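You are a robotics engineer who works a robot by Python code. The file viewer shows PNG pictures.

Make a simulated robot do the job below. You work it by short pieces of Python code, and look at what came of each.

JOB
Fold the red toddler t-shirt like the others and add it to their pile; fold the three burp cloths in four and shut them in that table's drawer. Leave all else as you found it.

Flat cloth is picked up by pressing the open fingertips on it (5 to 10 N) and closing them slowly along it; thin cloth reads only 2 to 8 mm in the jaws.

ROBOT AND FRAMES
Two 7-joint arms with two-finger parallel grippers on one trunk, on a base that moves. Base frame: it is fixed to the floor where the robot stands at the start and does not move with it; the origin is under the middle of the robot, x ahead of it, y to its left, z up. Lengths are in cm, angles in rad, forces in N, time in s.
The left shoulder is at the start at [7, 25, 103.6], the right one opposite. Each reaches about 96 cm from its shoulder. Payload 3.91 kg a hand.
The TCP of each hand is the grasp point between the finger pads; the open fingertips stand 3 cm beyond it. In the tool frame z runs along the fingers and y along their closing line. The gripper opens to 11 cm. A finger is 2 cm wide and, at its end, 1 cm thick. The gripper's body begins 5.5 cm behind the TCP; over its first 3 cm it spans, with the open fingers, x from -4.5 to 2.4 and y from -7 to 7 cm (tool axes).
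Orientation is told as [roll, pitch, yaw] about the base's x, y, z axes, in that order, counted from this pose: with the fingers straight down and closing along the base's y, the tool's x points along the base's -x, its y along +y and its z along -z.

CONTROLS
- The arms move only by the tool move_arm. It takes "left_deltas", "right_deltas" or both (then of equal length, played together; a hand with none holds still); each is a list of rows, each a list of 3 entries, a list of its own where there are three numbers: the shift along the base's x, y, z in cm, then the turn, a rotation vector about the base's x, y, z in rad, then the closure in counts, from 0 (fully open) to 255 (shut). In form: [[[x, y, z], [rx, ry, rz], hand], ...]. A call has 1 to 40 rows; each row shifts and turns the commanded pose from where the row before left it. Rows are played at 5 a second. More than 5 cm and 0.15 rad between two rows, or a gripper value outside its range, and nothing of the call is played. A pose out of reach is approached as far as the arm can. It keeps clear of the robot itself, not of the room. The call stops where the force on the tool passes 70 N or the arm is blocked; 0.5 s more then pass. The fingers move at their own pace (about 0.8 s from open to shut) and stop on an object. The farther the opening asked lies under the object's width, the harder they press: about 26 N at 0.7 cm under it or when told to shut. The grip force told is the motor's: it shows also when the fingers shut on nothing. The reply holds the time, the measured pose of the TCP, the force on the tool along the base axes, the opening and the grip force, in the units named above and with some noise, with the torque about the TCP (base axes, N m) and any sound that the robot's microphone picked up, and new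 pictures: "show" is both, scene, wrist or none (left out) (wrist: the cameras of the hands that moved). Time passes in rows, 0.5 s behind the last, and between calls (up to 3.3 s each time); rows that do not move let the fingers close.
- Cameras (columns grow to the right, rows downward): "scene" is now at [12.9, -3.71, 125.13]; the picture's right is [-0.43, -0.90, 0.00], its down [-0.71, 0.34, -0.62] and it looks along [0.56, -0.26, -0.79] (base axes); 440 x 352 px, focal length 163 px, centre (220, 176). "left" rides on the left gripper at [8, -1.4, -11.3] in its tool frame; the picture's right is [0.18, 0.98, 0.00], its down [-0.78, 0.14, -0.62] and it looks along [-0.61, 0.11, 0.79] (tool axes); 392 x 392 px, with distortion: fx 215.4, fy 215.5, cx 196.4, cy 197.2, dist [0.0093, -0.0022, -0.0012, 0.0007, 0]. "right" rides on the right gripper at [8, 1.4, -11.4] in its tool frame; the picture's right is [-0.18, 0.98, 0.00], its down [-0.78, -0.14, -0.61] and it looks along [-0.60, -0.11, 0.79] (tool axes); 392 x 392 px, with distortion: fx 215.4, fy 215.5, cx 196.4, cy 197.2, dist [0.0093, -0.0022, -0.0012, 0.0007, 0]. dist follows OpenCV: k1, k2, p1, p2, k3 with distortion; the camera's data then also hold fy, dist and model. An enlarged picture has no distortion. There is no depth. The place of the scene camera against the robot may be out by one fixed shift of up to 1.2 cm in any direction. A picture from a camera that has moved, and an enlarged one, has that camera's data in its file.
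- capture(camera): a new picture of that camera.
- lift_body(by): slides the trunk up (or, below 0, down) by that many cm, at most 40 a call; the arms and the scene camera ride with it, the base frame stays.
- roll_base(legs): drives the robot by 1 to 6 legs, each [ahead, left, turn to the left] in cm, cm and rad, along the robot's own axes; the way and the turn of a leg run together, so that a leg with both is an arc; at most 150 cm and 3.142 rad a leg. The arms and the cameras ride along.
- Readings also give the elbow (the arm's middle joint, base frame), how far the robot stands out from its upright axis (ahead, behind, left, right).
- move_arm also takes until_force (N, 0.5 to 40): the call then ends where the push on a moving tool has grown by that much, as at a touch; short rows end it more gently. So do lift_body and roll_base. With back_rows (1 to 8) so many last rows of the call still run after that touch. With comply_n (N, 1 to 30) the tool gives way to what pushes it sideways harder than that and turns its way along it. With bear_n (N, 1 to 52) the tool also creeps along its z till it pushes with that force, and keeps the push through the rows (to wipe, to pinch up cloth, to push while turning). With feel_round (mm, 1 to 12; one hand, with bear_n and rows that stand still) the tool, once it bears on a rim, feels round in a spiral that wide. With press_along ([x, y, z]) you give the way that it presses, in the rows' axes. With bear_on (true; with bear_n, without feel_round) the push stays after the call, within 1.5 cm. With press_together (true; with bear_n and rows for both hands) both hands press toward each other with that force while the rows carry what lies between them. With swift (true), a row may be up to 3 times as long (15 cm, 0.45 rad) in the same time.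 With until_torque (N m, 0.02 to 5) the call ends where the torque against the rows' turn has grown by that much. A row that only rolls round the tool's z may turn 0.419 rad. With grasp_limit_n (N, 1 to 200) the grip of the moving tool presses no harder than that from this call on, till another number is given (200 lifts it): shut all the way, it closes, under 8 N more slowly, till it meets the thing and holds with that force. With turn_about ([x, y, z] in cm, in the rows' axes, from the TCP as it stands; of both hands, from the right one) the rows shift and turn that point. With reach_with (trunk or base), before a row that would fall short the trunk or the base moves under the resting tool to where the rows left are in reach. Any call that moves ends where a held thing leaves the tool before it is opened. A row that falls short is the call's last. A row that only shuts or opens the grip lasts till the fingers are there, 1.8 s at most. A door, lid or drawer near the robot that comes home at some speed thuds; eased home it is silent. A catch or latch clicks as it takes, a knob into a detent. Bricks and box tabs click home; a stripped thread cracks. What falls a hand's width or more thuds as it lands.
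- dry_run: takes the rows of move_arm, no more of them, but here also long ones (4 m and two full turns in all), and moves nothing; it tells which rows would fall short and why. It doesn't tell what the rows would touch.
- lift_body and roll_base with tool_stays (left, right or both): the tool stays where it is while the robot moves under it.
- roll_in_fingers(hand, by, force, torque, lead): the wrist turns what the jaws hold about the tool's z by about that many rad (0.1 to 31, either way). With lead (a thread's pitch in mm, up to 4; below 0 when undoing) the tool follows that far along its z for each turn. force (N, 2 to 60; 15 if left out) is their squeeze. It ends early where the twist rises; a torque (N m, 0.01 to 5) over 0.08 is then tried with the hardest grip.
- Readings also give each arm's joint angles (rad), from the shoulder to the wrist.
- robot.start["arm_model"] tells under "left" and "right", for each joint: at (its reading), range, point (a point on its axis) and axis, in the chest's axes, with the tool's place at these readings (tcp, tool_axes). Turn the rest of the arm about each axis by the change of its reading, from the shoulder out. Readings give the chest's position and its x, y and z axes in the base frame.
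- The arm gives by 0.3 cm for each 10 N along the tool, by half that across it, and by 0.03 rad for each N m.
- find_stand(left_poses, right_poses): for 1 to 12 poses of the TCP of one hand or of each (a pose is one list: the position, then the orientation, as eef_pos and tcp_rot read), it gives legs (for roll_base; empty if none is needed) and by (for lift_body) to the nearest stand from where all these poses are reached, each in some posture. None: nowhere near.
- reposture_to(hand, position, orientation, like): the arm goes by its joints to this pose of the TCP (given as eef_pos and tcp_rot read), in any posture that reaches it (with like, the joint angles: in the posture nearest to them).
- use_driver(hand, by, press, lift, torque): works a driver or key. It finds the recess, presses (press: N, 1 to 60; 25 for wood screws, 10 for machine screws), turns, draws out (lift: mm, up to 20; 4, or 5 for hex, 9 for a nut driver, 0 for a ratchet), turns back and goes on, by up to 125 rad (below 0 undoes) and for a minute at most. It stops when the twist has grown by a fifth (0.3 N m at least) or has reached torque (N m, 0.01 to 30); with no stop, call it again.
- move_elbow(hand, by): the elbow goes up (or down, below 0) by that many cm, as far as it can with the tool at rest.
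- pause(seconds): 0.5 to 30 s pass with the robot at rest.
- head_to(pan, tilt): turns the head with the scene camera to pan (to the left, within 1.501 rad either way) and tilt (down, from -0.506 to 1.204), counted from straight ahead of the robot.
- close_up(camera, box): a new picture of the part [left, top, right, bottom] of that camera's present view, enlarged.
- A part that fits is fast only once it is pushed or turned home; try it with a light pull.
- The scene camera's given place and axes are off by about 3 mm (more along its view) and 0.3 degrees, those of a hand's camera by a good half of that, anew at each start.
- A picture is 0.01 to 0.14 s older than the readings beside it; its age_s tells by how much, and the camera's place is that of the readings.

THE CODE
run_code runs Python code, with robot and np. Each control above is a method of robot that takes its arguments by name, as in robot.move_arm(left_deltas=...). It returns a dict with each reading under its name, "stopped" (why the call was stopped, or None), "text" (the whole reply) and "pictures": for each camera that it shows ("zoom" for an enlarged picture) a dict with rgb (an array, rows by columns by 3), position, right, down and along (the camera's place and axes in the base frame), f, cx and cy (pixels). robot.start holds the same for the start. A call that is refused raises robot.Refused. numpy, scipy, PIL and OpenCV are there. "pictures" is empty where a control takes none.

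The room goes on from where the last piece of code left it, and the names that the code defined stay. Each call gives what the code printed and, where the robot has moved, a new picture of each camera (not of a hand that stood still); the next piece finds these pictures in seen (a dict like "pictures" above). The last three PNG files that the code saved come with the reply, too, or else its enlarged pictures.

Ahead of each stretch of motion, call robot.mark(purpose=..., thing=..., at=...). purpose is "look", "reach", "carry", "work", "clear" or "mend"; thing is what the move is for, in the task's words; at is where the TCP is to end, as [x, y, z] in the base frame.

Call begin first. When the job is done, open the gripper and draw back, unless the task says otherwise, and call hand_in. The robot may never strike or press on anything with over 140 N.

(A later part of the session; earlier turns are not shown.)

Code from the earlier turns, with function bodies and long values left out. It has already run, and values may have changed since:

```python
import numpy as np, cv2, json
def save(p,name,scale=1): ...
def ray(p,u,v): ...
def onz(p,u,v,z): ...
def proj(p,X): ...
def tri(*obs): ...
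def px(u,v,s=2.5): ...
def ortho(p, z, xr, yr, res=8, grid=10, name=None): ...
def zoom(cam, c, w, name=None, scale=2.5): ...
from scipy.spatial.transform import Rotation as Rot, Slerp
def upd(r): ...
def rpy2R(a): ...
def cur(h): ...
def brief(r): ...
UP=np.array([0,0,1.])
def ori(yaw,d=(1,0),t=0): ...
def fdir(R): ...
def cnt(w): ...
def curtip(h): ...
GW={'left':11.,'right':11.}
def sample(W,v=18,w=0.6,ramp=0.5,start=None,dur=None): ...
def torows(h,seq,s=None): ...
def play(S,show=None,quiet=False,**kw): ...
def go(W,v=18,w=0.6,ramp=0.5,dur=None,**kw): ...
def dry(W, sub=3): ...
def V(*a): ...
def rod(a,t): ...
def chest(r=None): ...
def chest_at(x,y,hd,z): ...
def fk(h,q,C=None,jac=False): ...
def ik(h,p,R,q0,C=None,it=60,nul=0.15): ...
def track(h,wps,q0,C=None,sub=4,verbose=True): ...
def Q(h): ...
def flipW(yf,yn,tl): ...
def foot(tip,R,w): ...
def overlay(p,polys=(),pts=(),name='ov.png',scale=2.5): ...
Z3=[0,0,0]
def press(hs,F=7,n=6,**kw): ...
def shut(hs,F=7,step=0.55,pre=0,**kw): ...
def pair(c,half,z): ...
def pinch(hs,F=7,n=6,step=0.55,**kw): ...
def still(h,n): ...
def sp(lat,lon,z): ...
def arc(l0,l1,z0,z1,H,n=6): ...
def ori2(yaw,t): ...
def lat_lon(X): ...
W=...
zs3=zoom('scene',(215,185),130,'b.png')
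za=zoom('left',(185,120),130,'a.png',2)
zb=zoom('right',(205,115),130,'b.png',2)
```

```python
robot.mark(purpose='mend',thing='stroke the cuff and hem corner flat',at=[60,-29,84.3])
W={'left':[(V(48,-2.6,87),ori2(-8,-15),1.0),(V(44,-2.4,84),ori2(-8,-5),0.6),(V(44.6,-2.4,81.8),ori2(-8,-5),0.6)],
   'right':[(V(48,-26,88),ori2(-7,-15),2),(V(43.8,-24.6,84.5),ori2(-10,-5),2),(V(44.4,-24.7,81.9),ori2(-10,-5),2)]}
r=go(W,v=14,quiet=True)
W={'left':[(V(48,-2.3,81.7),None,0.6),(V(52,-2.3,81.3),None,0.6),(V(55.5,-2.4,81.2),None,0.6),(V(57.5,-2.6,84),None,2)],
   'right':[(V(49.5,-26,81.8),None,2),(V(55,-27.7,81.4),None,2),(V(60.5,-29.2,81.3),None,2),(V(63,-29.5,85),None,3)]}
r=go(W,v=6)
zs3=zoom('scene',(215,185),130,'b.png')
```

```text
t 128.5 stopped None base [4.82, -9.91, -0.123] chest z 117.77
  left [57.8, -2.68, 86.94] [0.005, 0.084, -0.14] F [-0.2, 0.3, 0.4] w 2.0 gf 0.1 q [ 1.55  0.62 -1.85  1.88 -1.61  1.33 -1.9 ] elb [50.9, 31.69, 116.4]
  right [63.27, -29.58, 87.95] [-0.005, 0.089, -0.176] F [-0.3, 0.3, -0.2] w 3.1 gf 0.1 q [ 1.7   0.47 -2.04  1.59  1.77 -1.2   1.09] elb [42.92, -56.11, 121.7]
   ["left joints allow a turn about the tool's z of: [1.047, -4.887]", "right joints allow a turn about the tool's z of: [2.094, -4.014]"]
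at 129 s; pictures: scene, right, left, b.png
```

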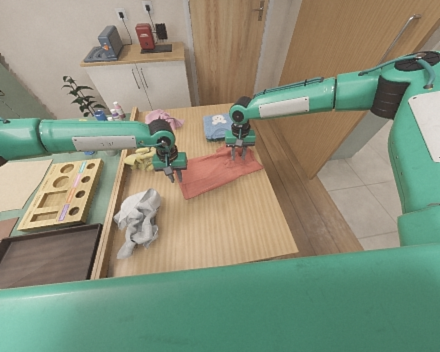

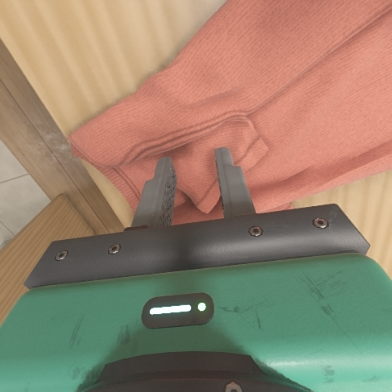

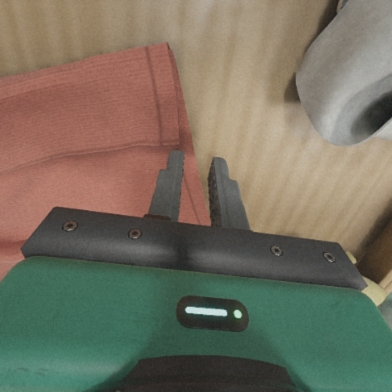

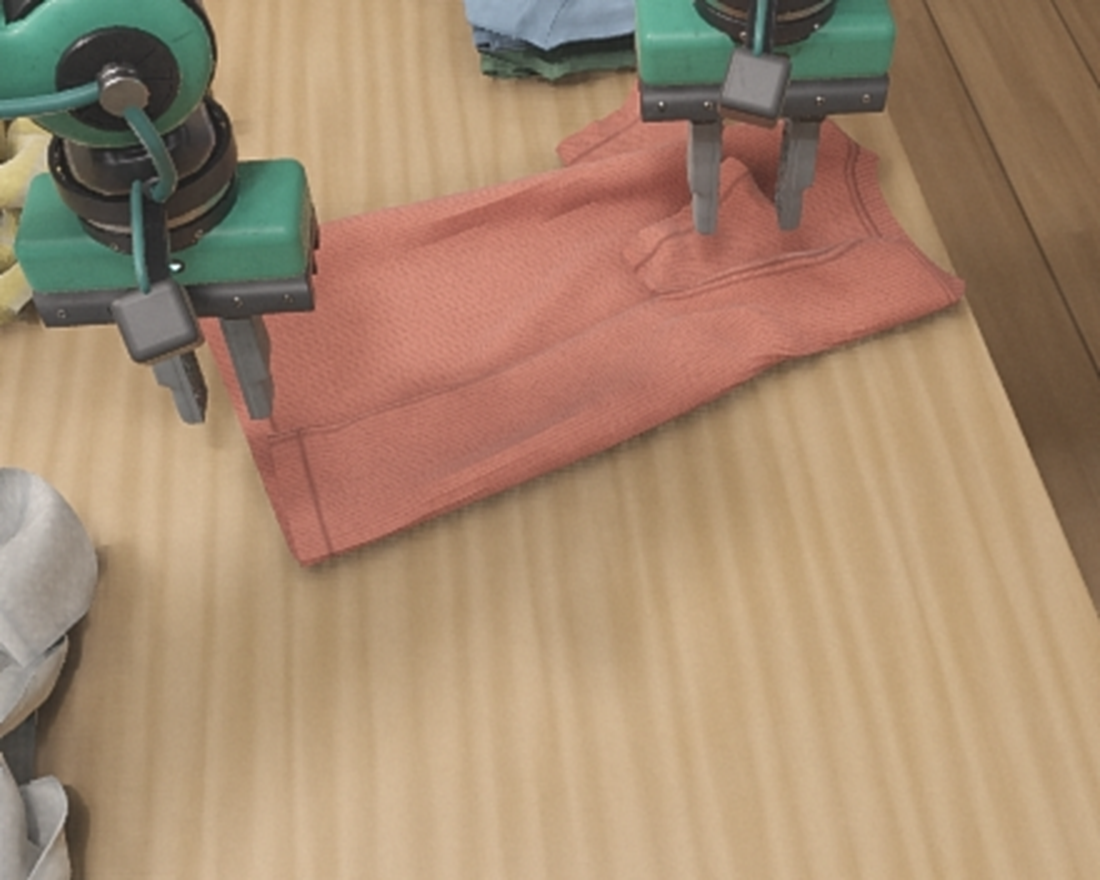

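```python
zs4=zoom('scene',(222,160),100,'a.png')
ortho(zs4,80.8,(45,95),(-48,8),res=17,grid=5,name='o1.png');
zb=zoom('right',(200,140),280,'b.png',2.5)
```

```text
at 129 s; pictures: a.png, o1.png, b.png
```

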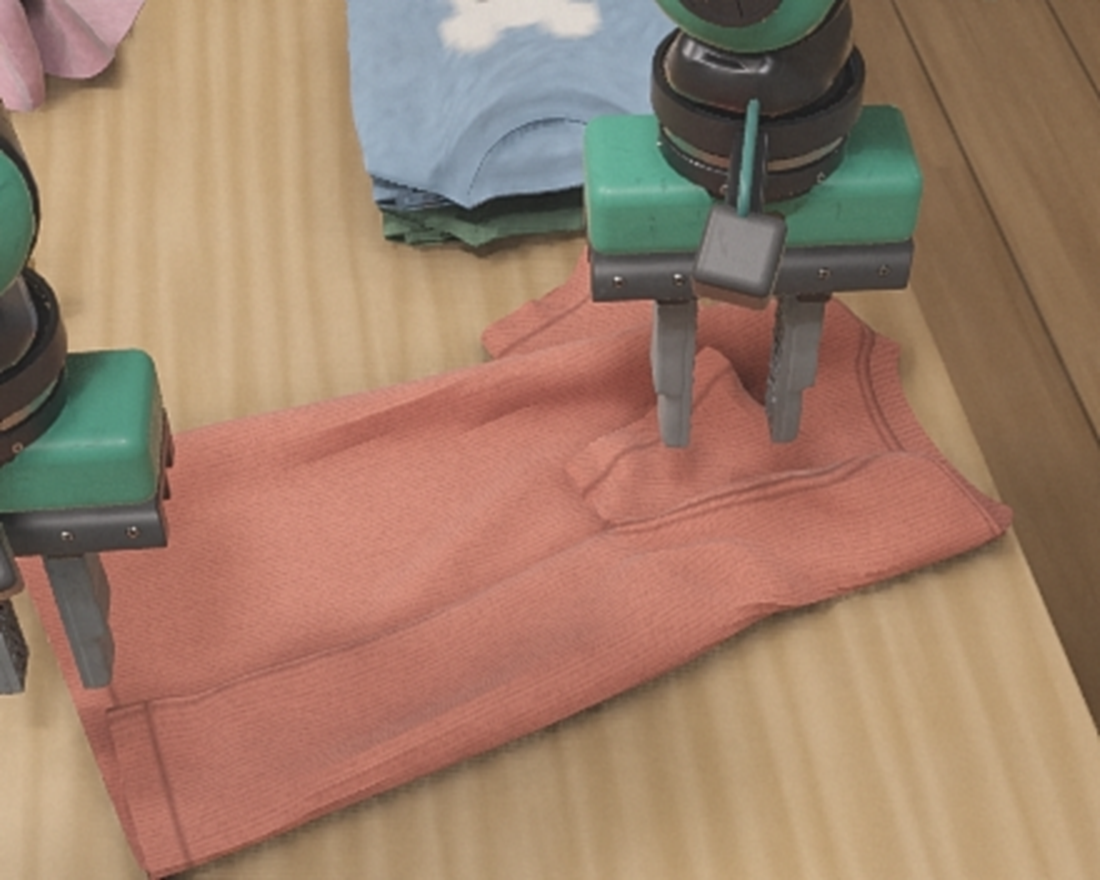

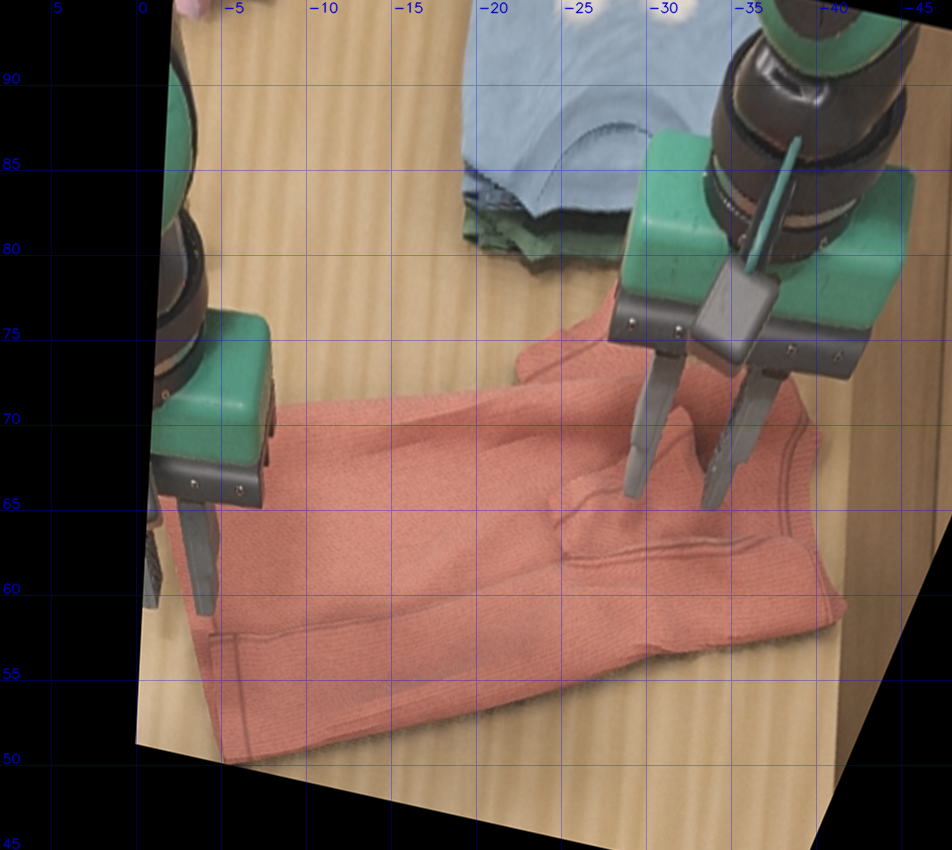

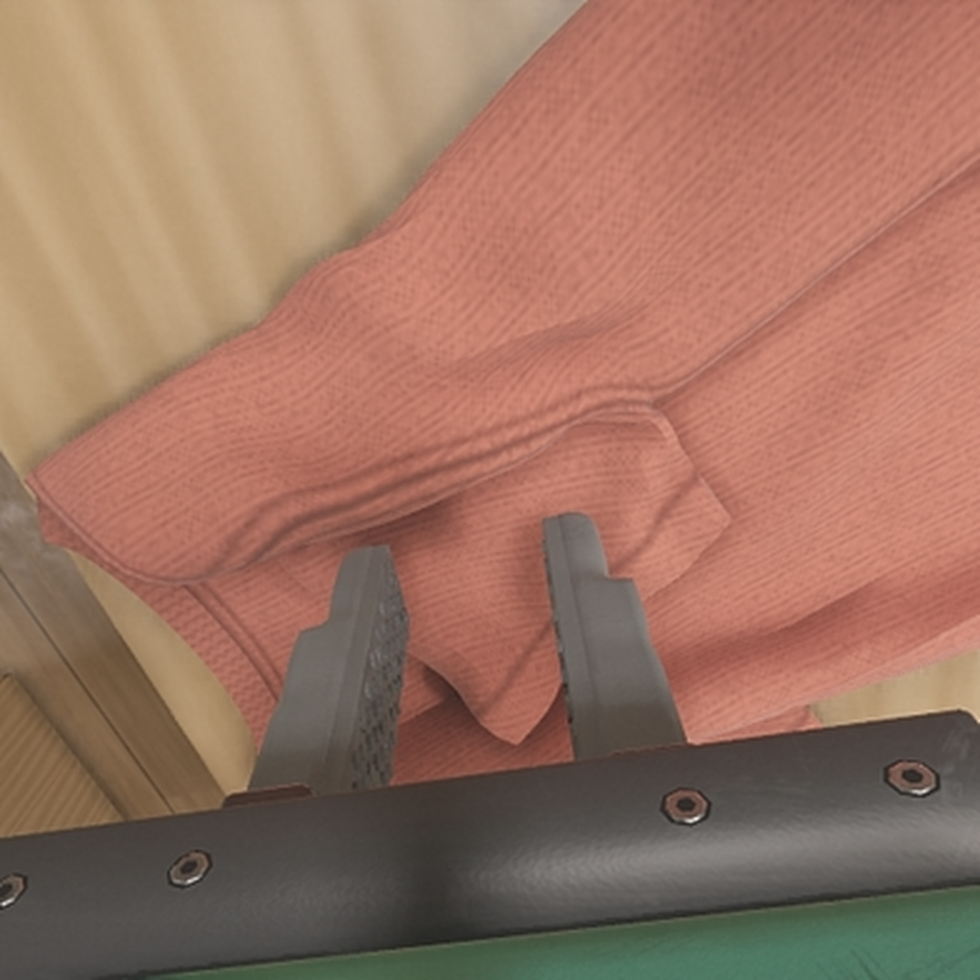

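```python
robot.mark(purpose='mend',thing='draw the red t-shirt back from the pile',at=[51,-33,84])
W={'right':[(V(61.7,-34.3,84.2),ori2(10,15),4.4),(V(61.7,-34.3,81.9),ori2(10,18),4.4)],
   'left':[(V(60,-7,88),ori2(20,0),1.5),(V(62,-10,89),ori2(40,0),1.5)]}
r=go(W,v=10,quiet=True)
r=press(['right'],F=5,n=8,press_along=[0,0,-1])
p,R=curtip('right')
W={'right':[(V(50.5,-32.3,p[2]+.03),ori2(-3,18),4.4)],'left':[(V(64,-16,88),ori2(90,0),1.5)]}
r=go(W,v=7)
zs4=zoom('scene',(218,175),130,'a.png')
ortho(zs4,80.8,(38,88),(-48,8),res=17,grid=5,name='o1.png');
```

```text
t 135.0 stopped None base [4.82, -9.91, -0.123] chest z 117.77
  left [61.97, -9.96, 91.96] [-0.004, -0.004, 0.696] F [0.1, 0.1, 0.4] w 1.68 gf 0.0 q [ 1.62  0.45 -1.8   1.74 -1.57  1.36 -1.04] elb [53.3, 25.38, 119.0]
  right [60.82, -34.34, 83.95] [0.003, -0.32, 0.178] F [0.0, -0.3, 4.4] w 4.19 gf 0.1 q [ 1.7   0.68 -2.16  1.9   1.17 -0.88  1.1 ] elb [37.93, -62.79, 120.71]
   ["right joints allow a turn about the tool's z of: [2.094, -4.189]"]
t 138.2 stopped None base [4.82, -9.91, -0.123] chest z 117.77
  left [63.98, -16.06, 91.06] [-0.002, 0.0, 1.569] F [0.0, 0.0, 0.1] w 1.68 gf 0.1 q [ 1.58  0.29 -1.78  1.55 -1.56  1.36 -0.19] elb [54.6, 19.2, 117.9]
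  right [49.6, -32.33, 83.88] [0.0, -0.318, -0.059] F [0.6, 1.1, 4.6] w 4.21 gf 0.0 q [ 1.64  0.73 -2.15  2.22  0.91 -1.12  1.64] elb [36.51, -64.31, 118.82]
   ["left joints allow a turn about the tool's z of: [2.793, -3.142]", "right joints allow a turn about the tool's z of: [1.571, -4.887]"]
at 138 s; pictures: scene, right, left, a.png, o1.png
```

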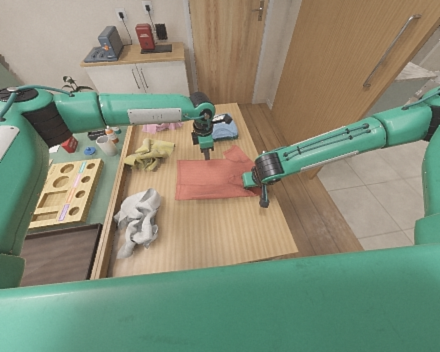

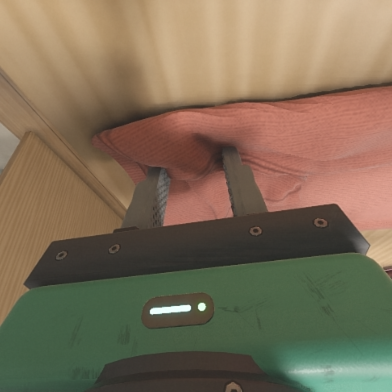

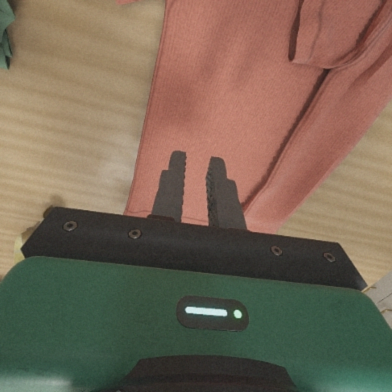

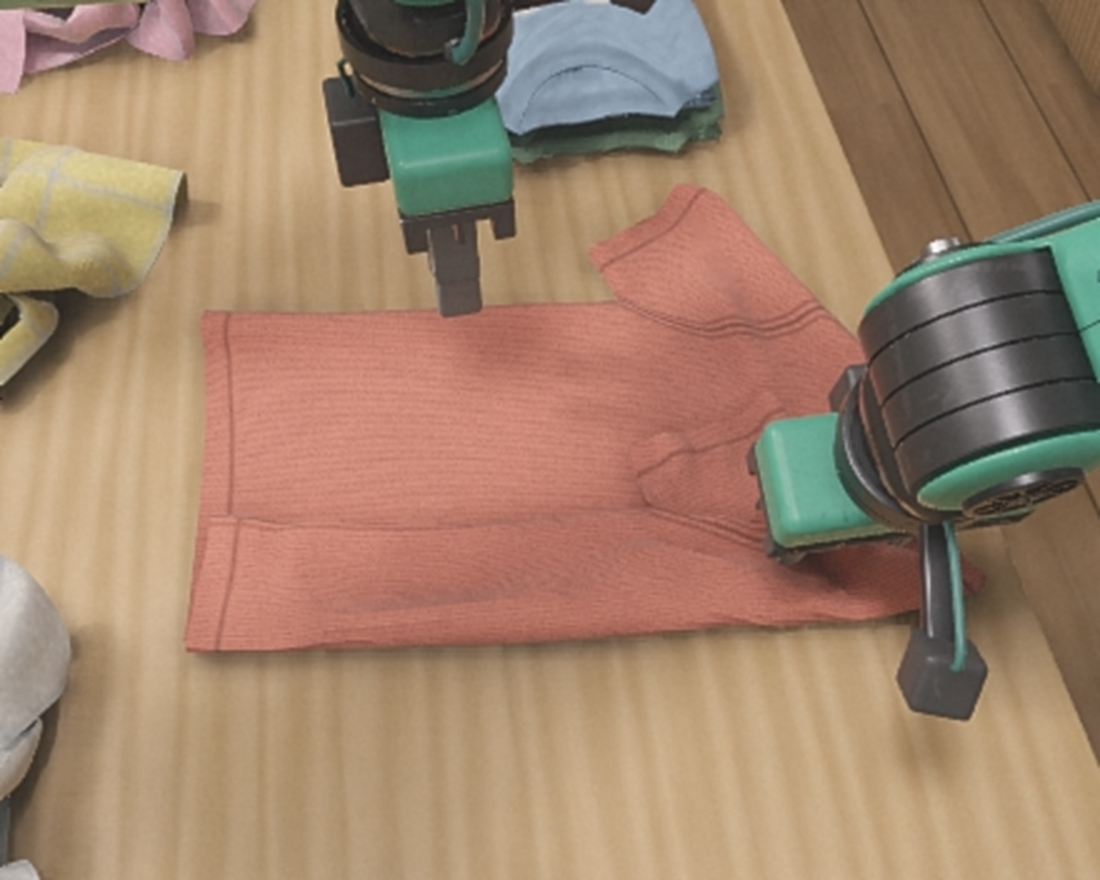

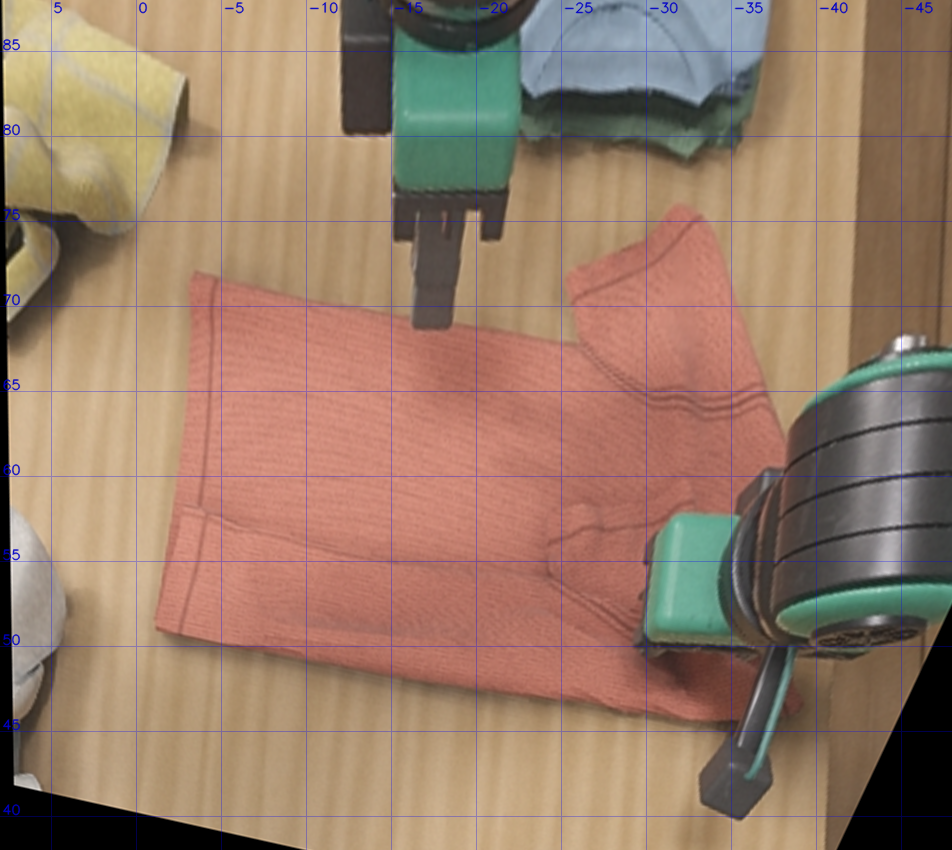

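```python
robot.mark(purpose='mend',thing='roll the near fold outward',at=[46,-32,84])
r=go({'left':[(V(63.6,-29,85),ori2(88,0),1.7),(V(63.6,-32,81.2),ori2(86,0),1.7)]},v=12,quiet=True)
r=press(['left'],F=9,n=6,bear_on=True)
p,R=curtip('right')
r=go({'right':[(V(p[0]-5.0,p[1]+0.6,p[2]),R,4.4)]},v=3)
zb=zoom('right',(200,140),280,'b.png',2.5)
```

```text
t 142.7 stopped None base [4.82, -9.9, -0.123] chest z 117.78
  left [63.68, -31.96, 83.42] [0.004, 0.001, 1.506] F [-1.2, 0.9, 9.3] w 1.68 gf 0.0 q [ 1.43 -0.13 -1.8   1.05 -1.59  1.32 -0.31] elb [52.61, 2.4, 111.89]
  right [49.52, -32.35, 83.85] [0.007, -0.319, -0.061] F [1.0, -1.3, 4.7] w 4.35 gf 0.1 q [ 1.64  0.73 -2.15  2.22  0.91 -1.11  1.64] elb [36.51, -64.31, 118.7]
   ["left joints allow a turn about the tool's z of: [2.618, -3.316]"]
t 145.4 stopped None base [4.82, -9.91, -0.123] chest z 117.82
  left [63.68, -31.97, 83.43] [0.004, 0.0, 1.506] F [-1.3, 1.3, 9.0] w 1.68 gf 0.0 q [ 1.43 -0.13 -1.8   1.05 -1.59  1.32 -0.31] elb [52.61, 2.4, 111.89]
  right [44.48, -31.76, 83.77] [0.002, -0.317, -0.059] F [0.9, -0.5, -0.1] w 4.37 gf 0.0 q [ 1.61  0.75 -2.17  2.35  0.82 -1.19  1.75] elb [35.99, -64.78, 117.79]
   ["right joints allow a turn about the tool's z of: [2.618, -5.061]"]
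at 145 s; pictures: scene, right, left, b.png
```

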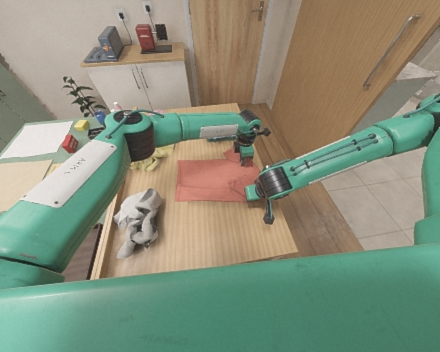

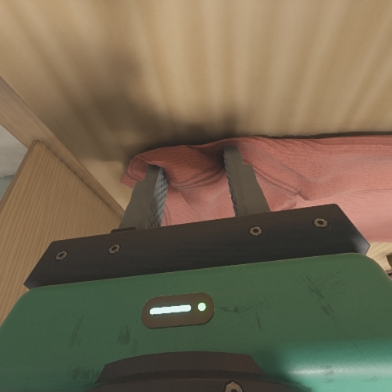

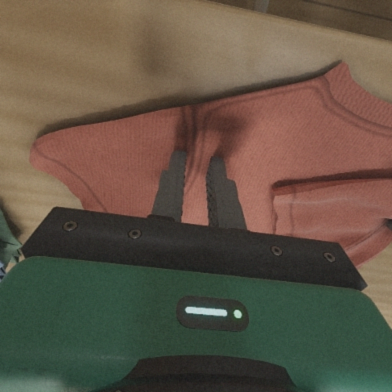

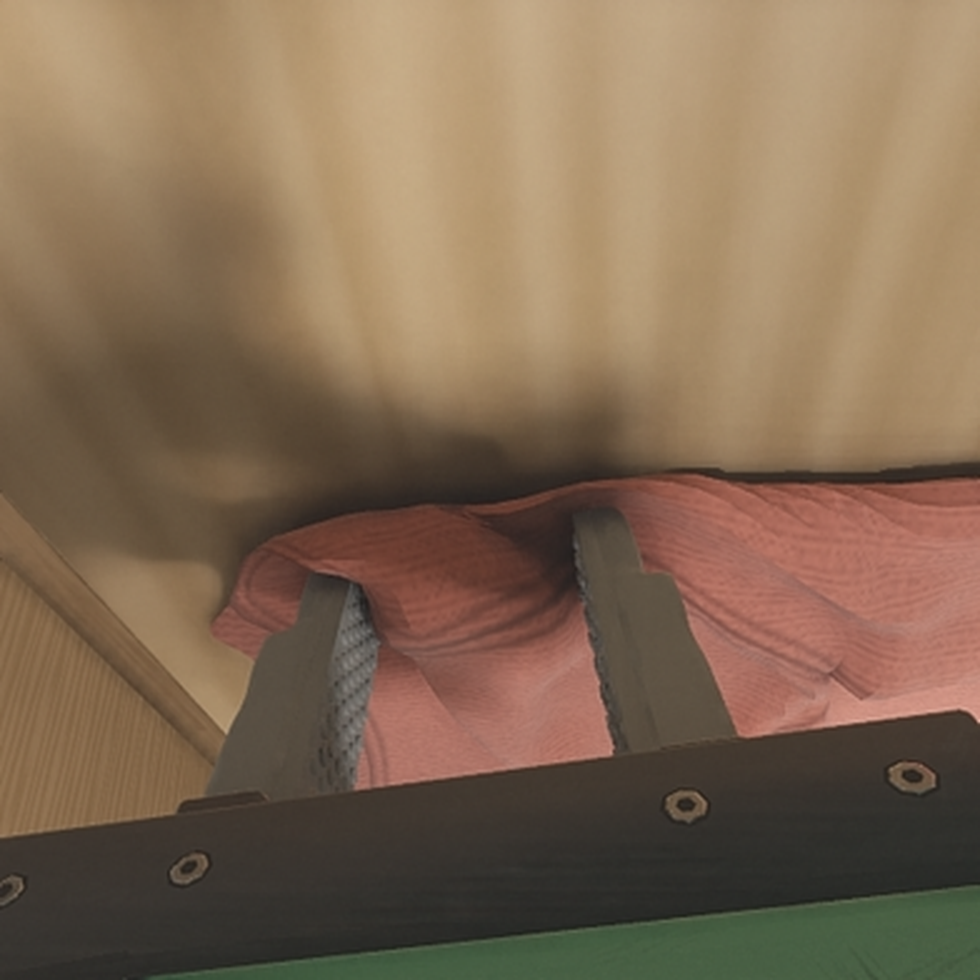

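```python
robot.mark(purpose='reach',thing='far cuff and hem corner of the red t-shirt',at=[72,-28,86])
W={'left':[(V(63.8,-31,84.5),ori2(86,0),1.7),(V(67,-15,87),ori2(83,0),3),(V(69.3,-5.3,85),ori2(80,0),3)],
   'right':[(V(45.6,-31.8,85),ori2(0,15),4.4),(V(57,-31,89),ori2(60,5),3.5),(V(71.5,-29,86),ori2(120,0),3)]}
dry(W)
r=go(W,v=15,w=0.7)
zs4=zoom('scene',(218,175),130,'a.png')
ortho(zs4,80.8,(38,88),(-48,8),res=17,grid=5,name='o1.png');
```

```text
every row is in reach
t 150.2 stopped None base [4.82, -9.9, -0.123] chest z 117.76
  left [69.3, -5.33, 87.55] [0.0, 0.006, 1.396] F [-0.1, 0.2, 0.2] w 2.99 gf 0.1 q [ 1.53  0.49 -1.79  1.53 -1.6   1.32 -0.58] elb [52.81, 26.98, 115.91]
  right [71.63, -28.91, 88.93] [0.0, 0.002, 2.1] F [0.0, 0.2, -0.2] w 3.17 gf 0.1 q [ 1.67  0.36 -2.    1.32  1.76 -1.22 -1.31] elb [45.09, -52.22, 120.68]
   ["left joints allow a turn about the tool's z of: [2.269, -3.491]", "right joints allow a turn about the tool's z of: [4.538, -1.571]"]
at 150 s; pictures: scene, right, left, a.png, o1.png
```

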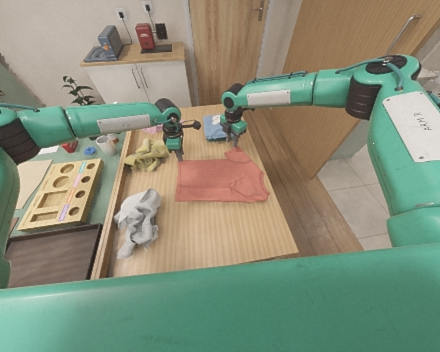

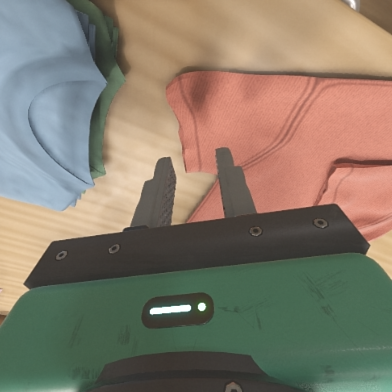

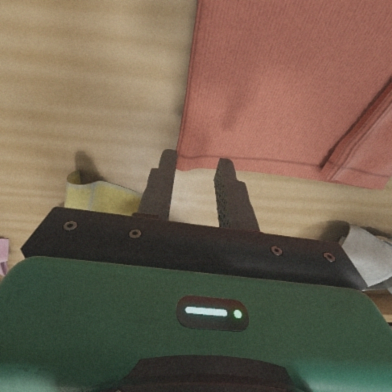

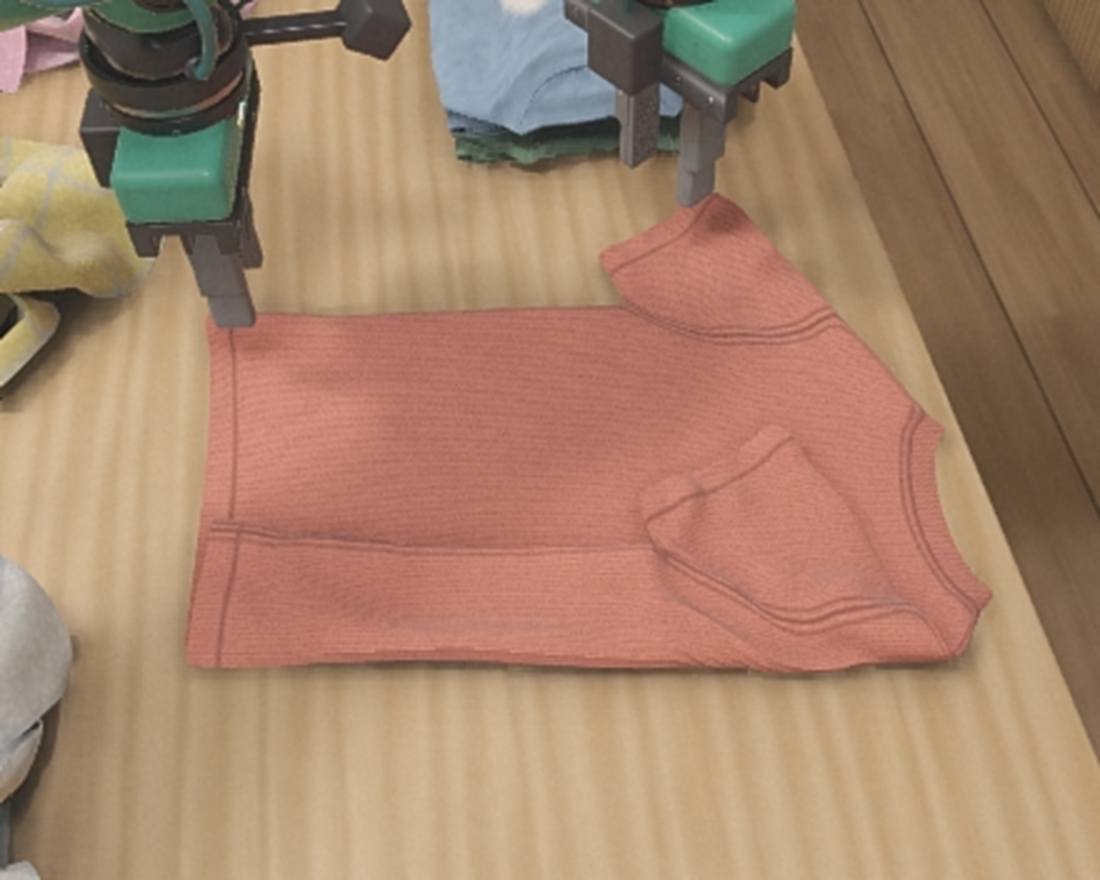

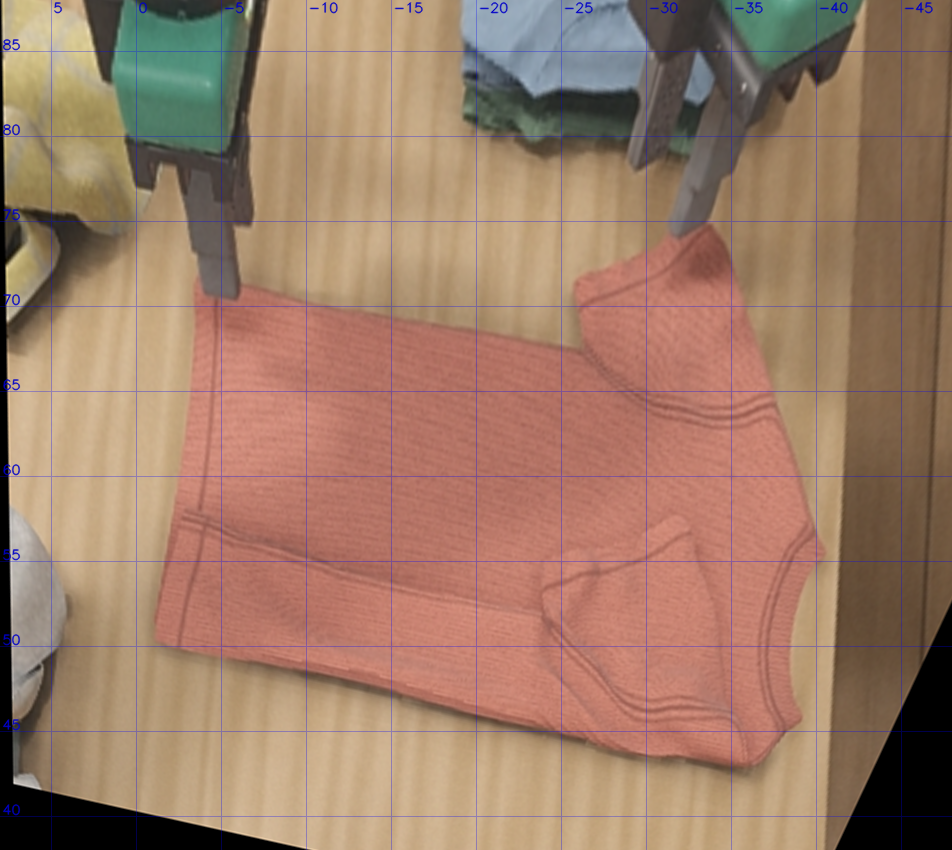

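```python
Lc,Rc=seen['left'],seen['right']
a=onz(Lc,177,168,80.3); b=onz(Lc,195,20,80.3); print(a,b)
c1=onz(Rc,167,84,80.4); c2=onz(Rc,184,170,80.4); cm=onz(Rc,179,122,80.4); print(c1,c2,cm,onz(Rc,217,172,80.3))
O=V(56.7,-1.4,0); th=np.radians(-9.2); EL=V(np.cos(th),np.sin(th),0); EC=V(np.sin(th),-np.cos(th),0)
u=(b-a)/np.linalg.norm(b-a); n=V(-u[1],u[0],0)
gl=a+2.0*u-1.9*n; gl[2]=0
u2=(c2-c1)/np.linalg.norm(c2-c1); n2=V(u2[1],-u2[0],0)
gr=cm-1.9*n2; gr[2]=0
yl=np.degrees(np.arctan2(n[1],n[0]))+90; yr=np.degrees(np.arctan2(n2[1],n2[0]))+90
print(gl,yl,gr,yr,lat_lon(gl),lat_lon(gr))
overlay(Lc,foot(gl+80.3*UP,ori(yl),2.8),name='a.png',scale=2)
overlay(Rc,foot(gr+80.3*UP,ori(yr),2.8),name='b.png',scale=2)
```

```text
[71.19 -2.55 80.3 ] [ 69.42 -13.81  80.3 ]
[ 75.45 -32.26  80.4 ] [ 71.59 -24.94  80.4 ] [ 73.59 -29.62  80.4 ] [ 68.16 -25.87  80.3 ]
[69.   -4.24  0.  ] 81.09527651687624 [ 71.91 -30.5    0.  ] 117.80597008578656 [12.6  0.8] [19.7 26.3]
at 150 s; pictures: a.png, b.png
```

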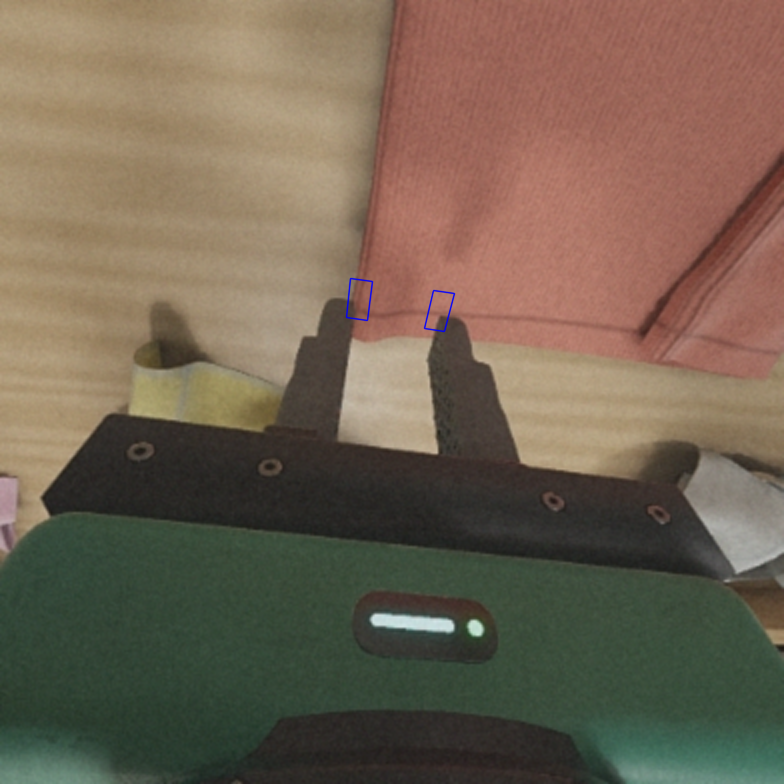

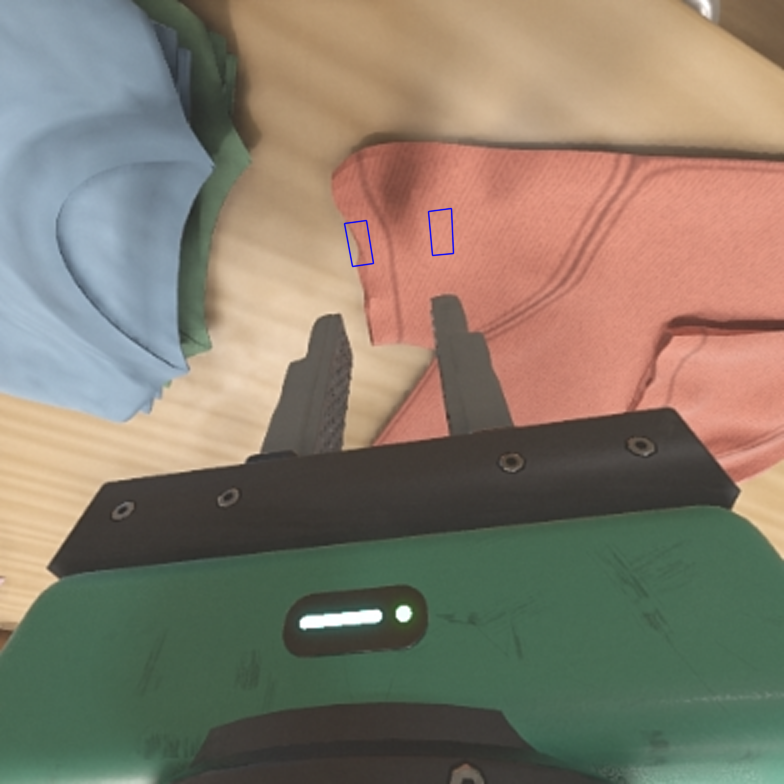

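```python
def pinch(hs,F=7,n=6,step=0.9,shift=None,**kw):
    r=upd(robot.move_arm(**{h+'_deltas':still(h,n) for h in hs},bear_n=F,**kw))
    print('press',[(h,r[h+'_eef_pos'][2],r[h+'_wrist_force']) for h in hs],r['stopped'])
    m=int(np.ceil(max(GW[h] for h in hs)/step-1e-6))
    a={}
    for h in hs:
        s=np.array((shift or {}).get(h,Z3),float)/m
        a[h+'_deltas']=[[s.tolist(),Z3,int(round(cnt(GW[h]*(1-(i+1)/m))))] for i in range(m)]+[[Z3,Z3,255]]
    r=upd(robot.move_arm(**a,bear_n=F,**kw))
    if r['stopped']:
        print('  (',r['stopped'][:70],')')
        r=upd(robot.move_arm(**{h+'_deltas':[[Z3,Z3,255]]*2 for h in hs}))
    for h in hs: GW[h]=0.
    brief(r); return r
gl=gl-0.15*n; gr=gr-0.2*n2
r=go({'left':[(gl+81.1*UP,ori(yl),2.9)],'right':[(gr+81.1*UP,ori(yr),2.9)]},v=10,quiet=True)
r=pinch(['left','right'],step=1.0,shift={'left':-1.25*n,'right':-1.25*n2})
zoom('left',(196,160),130,'a.png',2);zoom('right',(196,160),130,'b.png',2);
```

```text
press [('left', 83.48, [0.6, 1.2, 7.0]), ('right', 83.5, [-0.3, -0.5, 6.9])] None
t 154.5 stopped None base [4.82, -9.9, -0.123] chest z 117.8
  left [67.6, -4.06, 83.49] [0.0, 0.0, 1.412] F [1.5, 0.6, 7.2] w 0.39 gf 26.0 q [ 1.48  0.52 -1.83  1.56 -1.66  1.27 -0.54] elb [52.3, 28.01, 113.88]
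  right [70.64, -31.09, 83.5] [-0.002, 0.003, 2.058] F [1.0, 1.1, 5.4] w 0.3 gf 25.9 q [ 1.6   0.39 -2.03  1.32  1.71 -1.14 -1.28] elb [44.69, -53.29, 117.99]
   ["left joints allow a turn about the tool's z of: [2.443, -3.491]", "right joints allow a turn about the tool's z of: [4.363, -1.571]"]
at 155 s; pictures: scene, right, left, a.png, b.png
```

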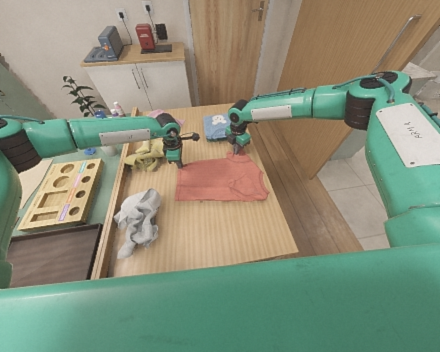

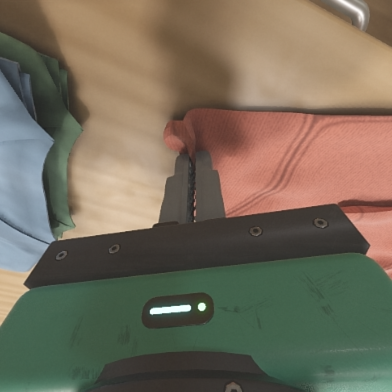

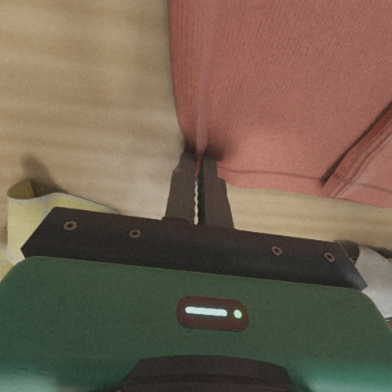

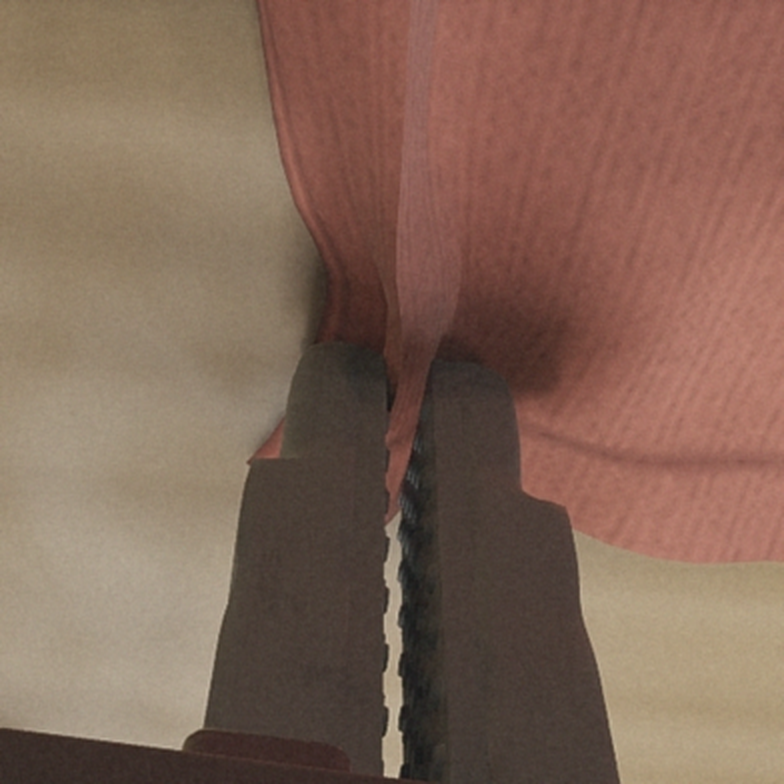

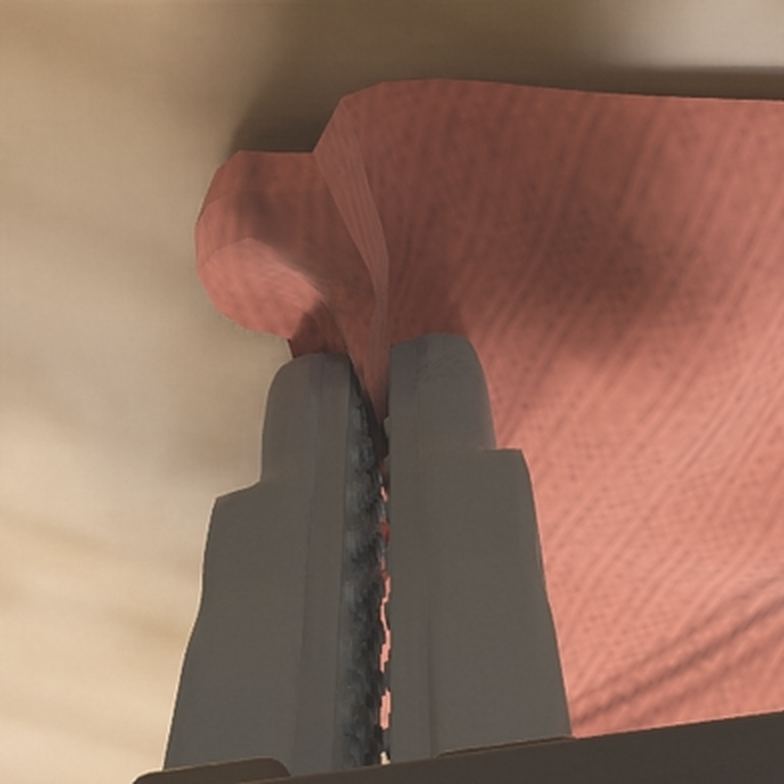

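```python
W={'left':[],'right':[]}
for l,zz,s in arc(11.2,4.6,80.5,82.0,2.2): W['left'].append((sp(l,0.9,zz),ori(81,EL,38*s),0))
for l,zz,s in arc(18.5,0.0,80.5,82.8,6.5):
    y=118-74*s; d=Rot.from_euler('z',np.radians(y-90)).apply([1,0,0])
    W['right'].append((sp(l,27.1,zz),ori(y,d,35*s),0))
dry(W,sub=2)
robot.mark(purpose='work',thing='fold the far side of the red t-shirt in',at=(W['right'][-1][0]+3*UP).tolist())
r=go(W,v=10)
zs4=zoom('scene',(218,175),130,'a.png')
zoom('right',(196,140),280,'b.png',2);
```

```text
every row is in reach
t 158.0 stopped None base [4.82, -9.91, -0.123] chest z 117.67
  left [59.22, -2.61, 84.03] [-0.661, 0.004, 1.419] F [0.2, 0.2, 0.6] w 0.37 gf 25.8 q [ 1.42  0.68 -1.96  2.15 -2.66  1.28  0.18] elb [49.29, 33.89, 111.99]
  right [51.06, -26.97, 84.95] [-0.609, 0.006, 0.764] F [1.1, -0.6, -0.3] w 0.28 gf 26.3 q [ 1.65  0.32 -2.16  2.11  0.98 -1.57  1.04] elb [45.7, -50.89, 119.6]
   ["left joints allow a turn about the tool's z of: [3.665, -3.316]", "right joints allow a turn about the tool's z of: [2.443, -4.189]"]
at 158 s; pictures: scene, right, left, a.png, b.png
```

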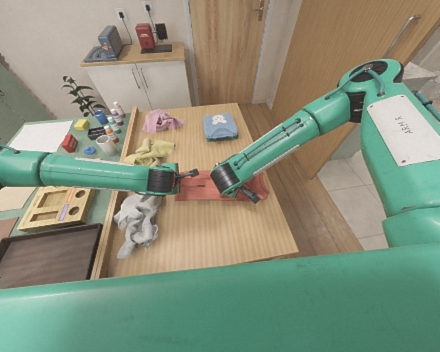

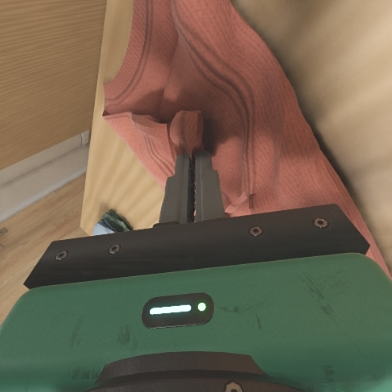

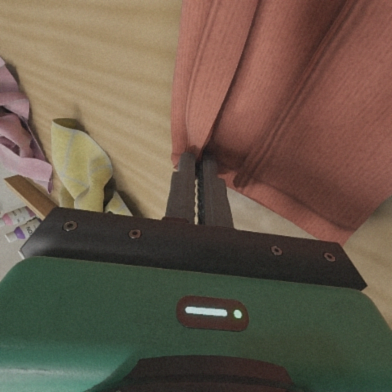

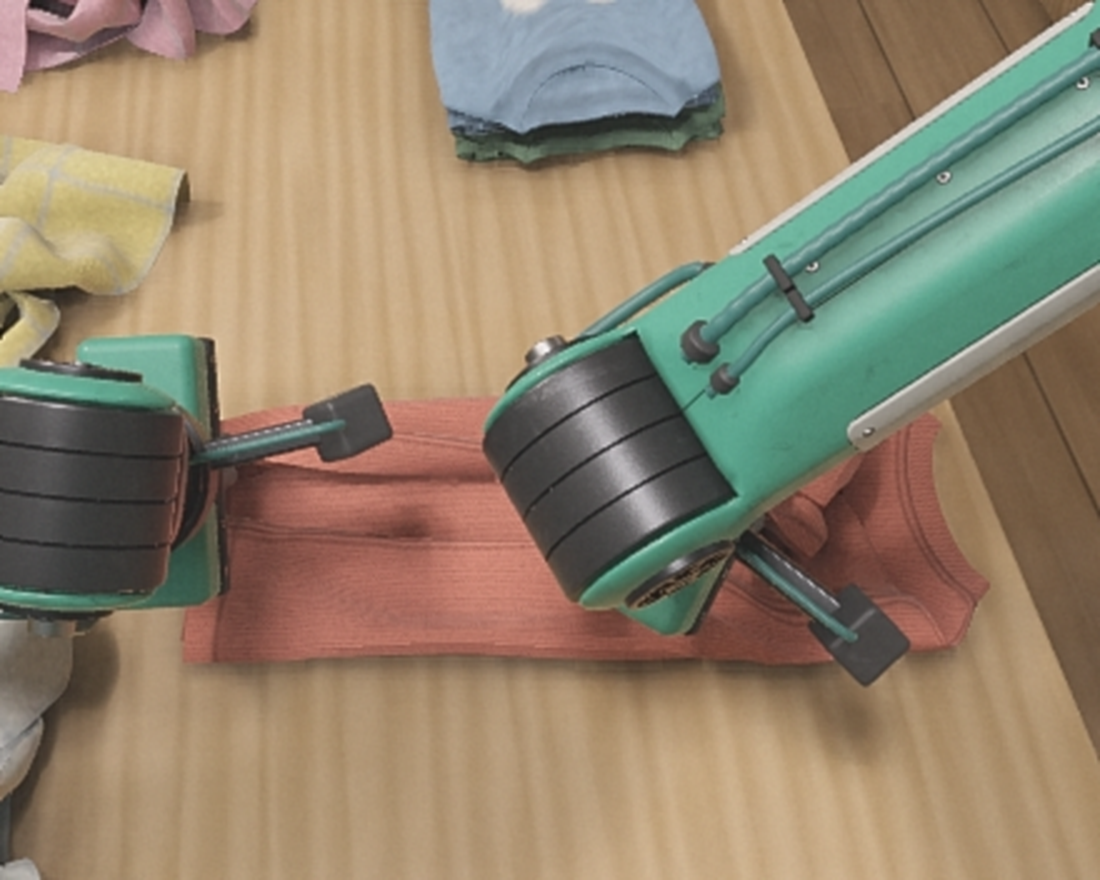

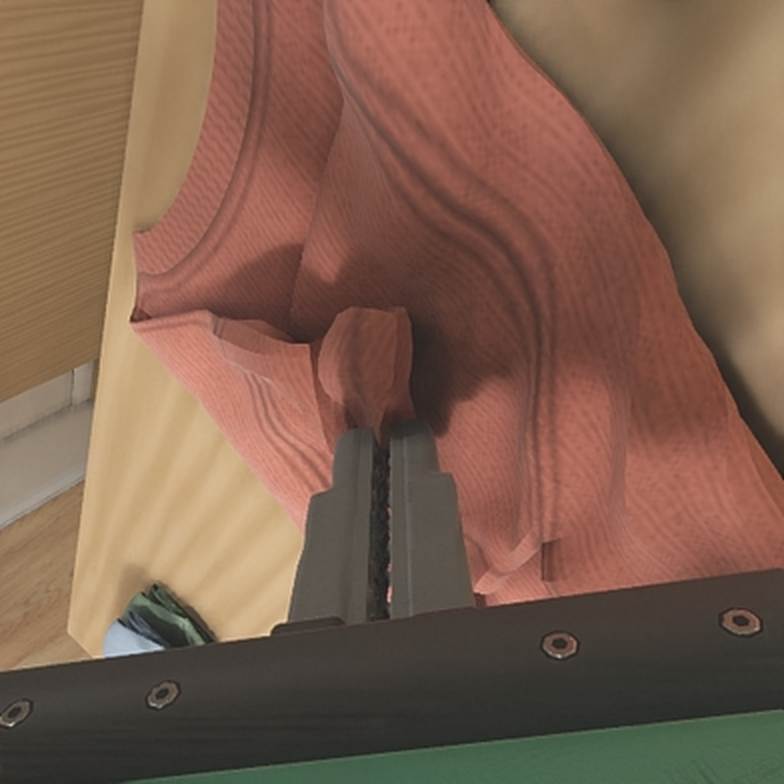

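```python
for n_,uv in dict(f0=(250,412),f1=(400,400),f2=(490,399),colF=(938,430),colN=(990,585),nf=(185,660),nf2=(950,648)).items():
    X=onz(zs4,*px(*uv),81.0); print(n_,X,lat_lon(X+V(0,.5,0)))
Rc=seen['right']; zb=zoom('right',(196,140),280)
for uv in [(132,321),(134,234),(300,535)]:
    X=onz(zb,*px(*uv,2),80.9); print(X,lat_lon(X))
```

```text
f0 [64.17 -5.23 81.  ] [7.9 2.1]
f1 [ 63.25 -13.03  81.  ] [8.2 9.9]
f2 [ 62.29 -17.68  81.  ] [ 8.  14.7]
colF [ 55.25 -40.04  81.  ] [ 4.7 37.9]
colN [ 46.   -39.07  81.  ] [-4.6 38.4]
nf [50.37 -1.04 81.  ] [-6.4  0.2]
nf2 [ 43.25 -35.93  81.  ] [-7.8 35.7]
[ 58.89 -39.02  80.9 ] [ 8.2 36.8]
[ 55.28 -39.36  80.9 ] [ 4.7 37.7]
[ 61.19 -29.28  80.9 ] [ 8.9 26.8]
at 158 s; pictures: 163_zoom.png
```

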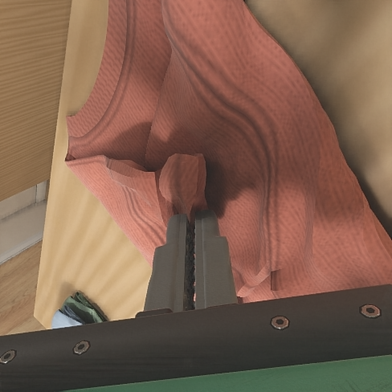

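```python
robot.mark(purpose='clear',thing='red t-shirt',at=[48,-25,93])
pl,Rl=curtip('left'); pr,Rr_=curtip('right'); d=Rot.from_euler('z',np.radians(44-90)).apply([1,0,0])
W={'left':[(pl-0.6*EL+0.3*UP,Rl,1.6),(pl-2.8*EL+0.8*UP,Rl,1.6),(pl-4*EL+V(0,-1,8),ori(81,EL,15),3)],
   'right':[(pr-0.6*d+0.3*UP,Rr_,1.6),(pr-2.8*d+0.8*UP,Rr_,1.6),(pr-5*d+V(-2,-6,8),ori(44,d,15),3)]}
r=go(W,v=8)
zs4=zoom('scene',(218,175),130,'a.png')
zoom('right',(196,140),280,'b.png',2);
```

```text
t 161.2 stopped None base [4.82, -9.9, -0.123] chest z 117.88
  left [56.38, -3.18, 92.6] [-0.267, 0.002, 1.407] F [0.0, 0.6, 0.5] w 3.06 gf 0.1 q [ 1.61  0.68 -1.82  2.15 -1.94  1.34 -0.09] elb [49.7, 33.99, 118.69]
  right [46.22, -30.06, 93.39] [-0.267, -0.011, 0.77] F [0.2, -0.2, 0.2] w 2.99 gf 0.1 q [ 1.77  0.64 -1.98  2.31  1.29 -1.43  0.81] elb [38.69, -61.5, 123.79]
   ["left joints allow a turn about the tool's z of: [2.967, -3.491]", "right joints allow a turn about the tool's z of: [2.269, -3.84]"]
at 161 s; pictures: scene, right, left, a.png, b.png
```

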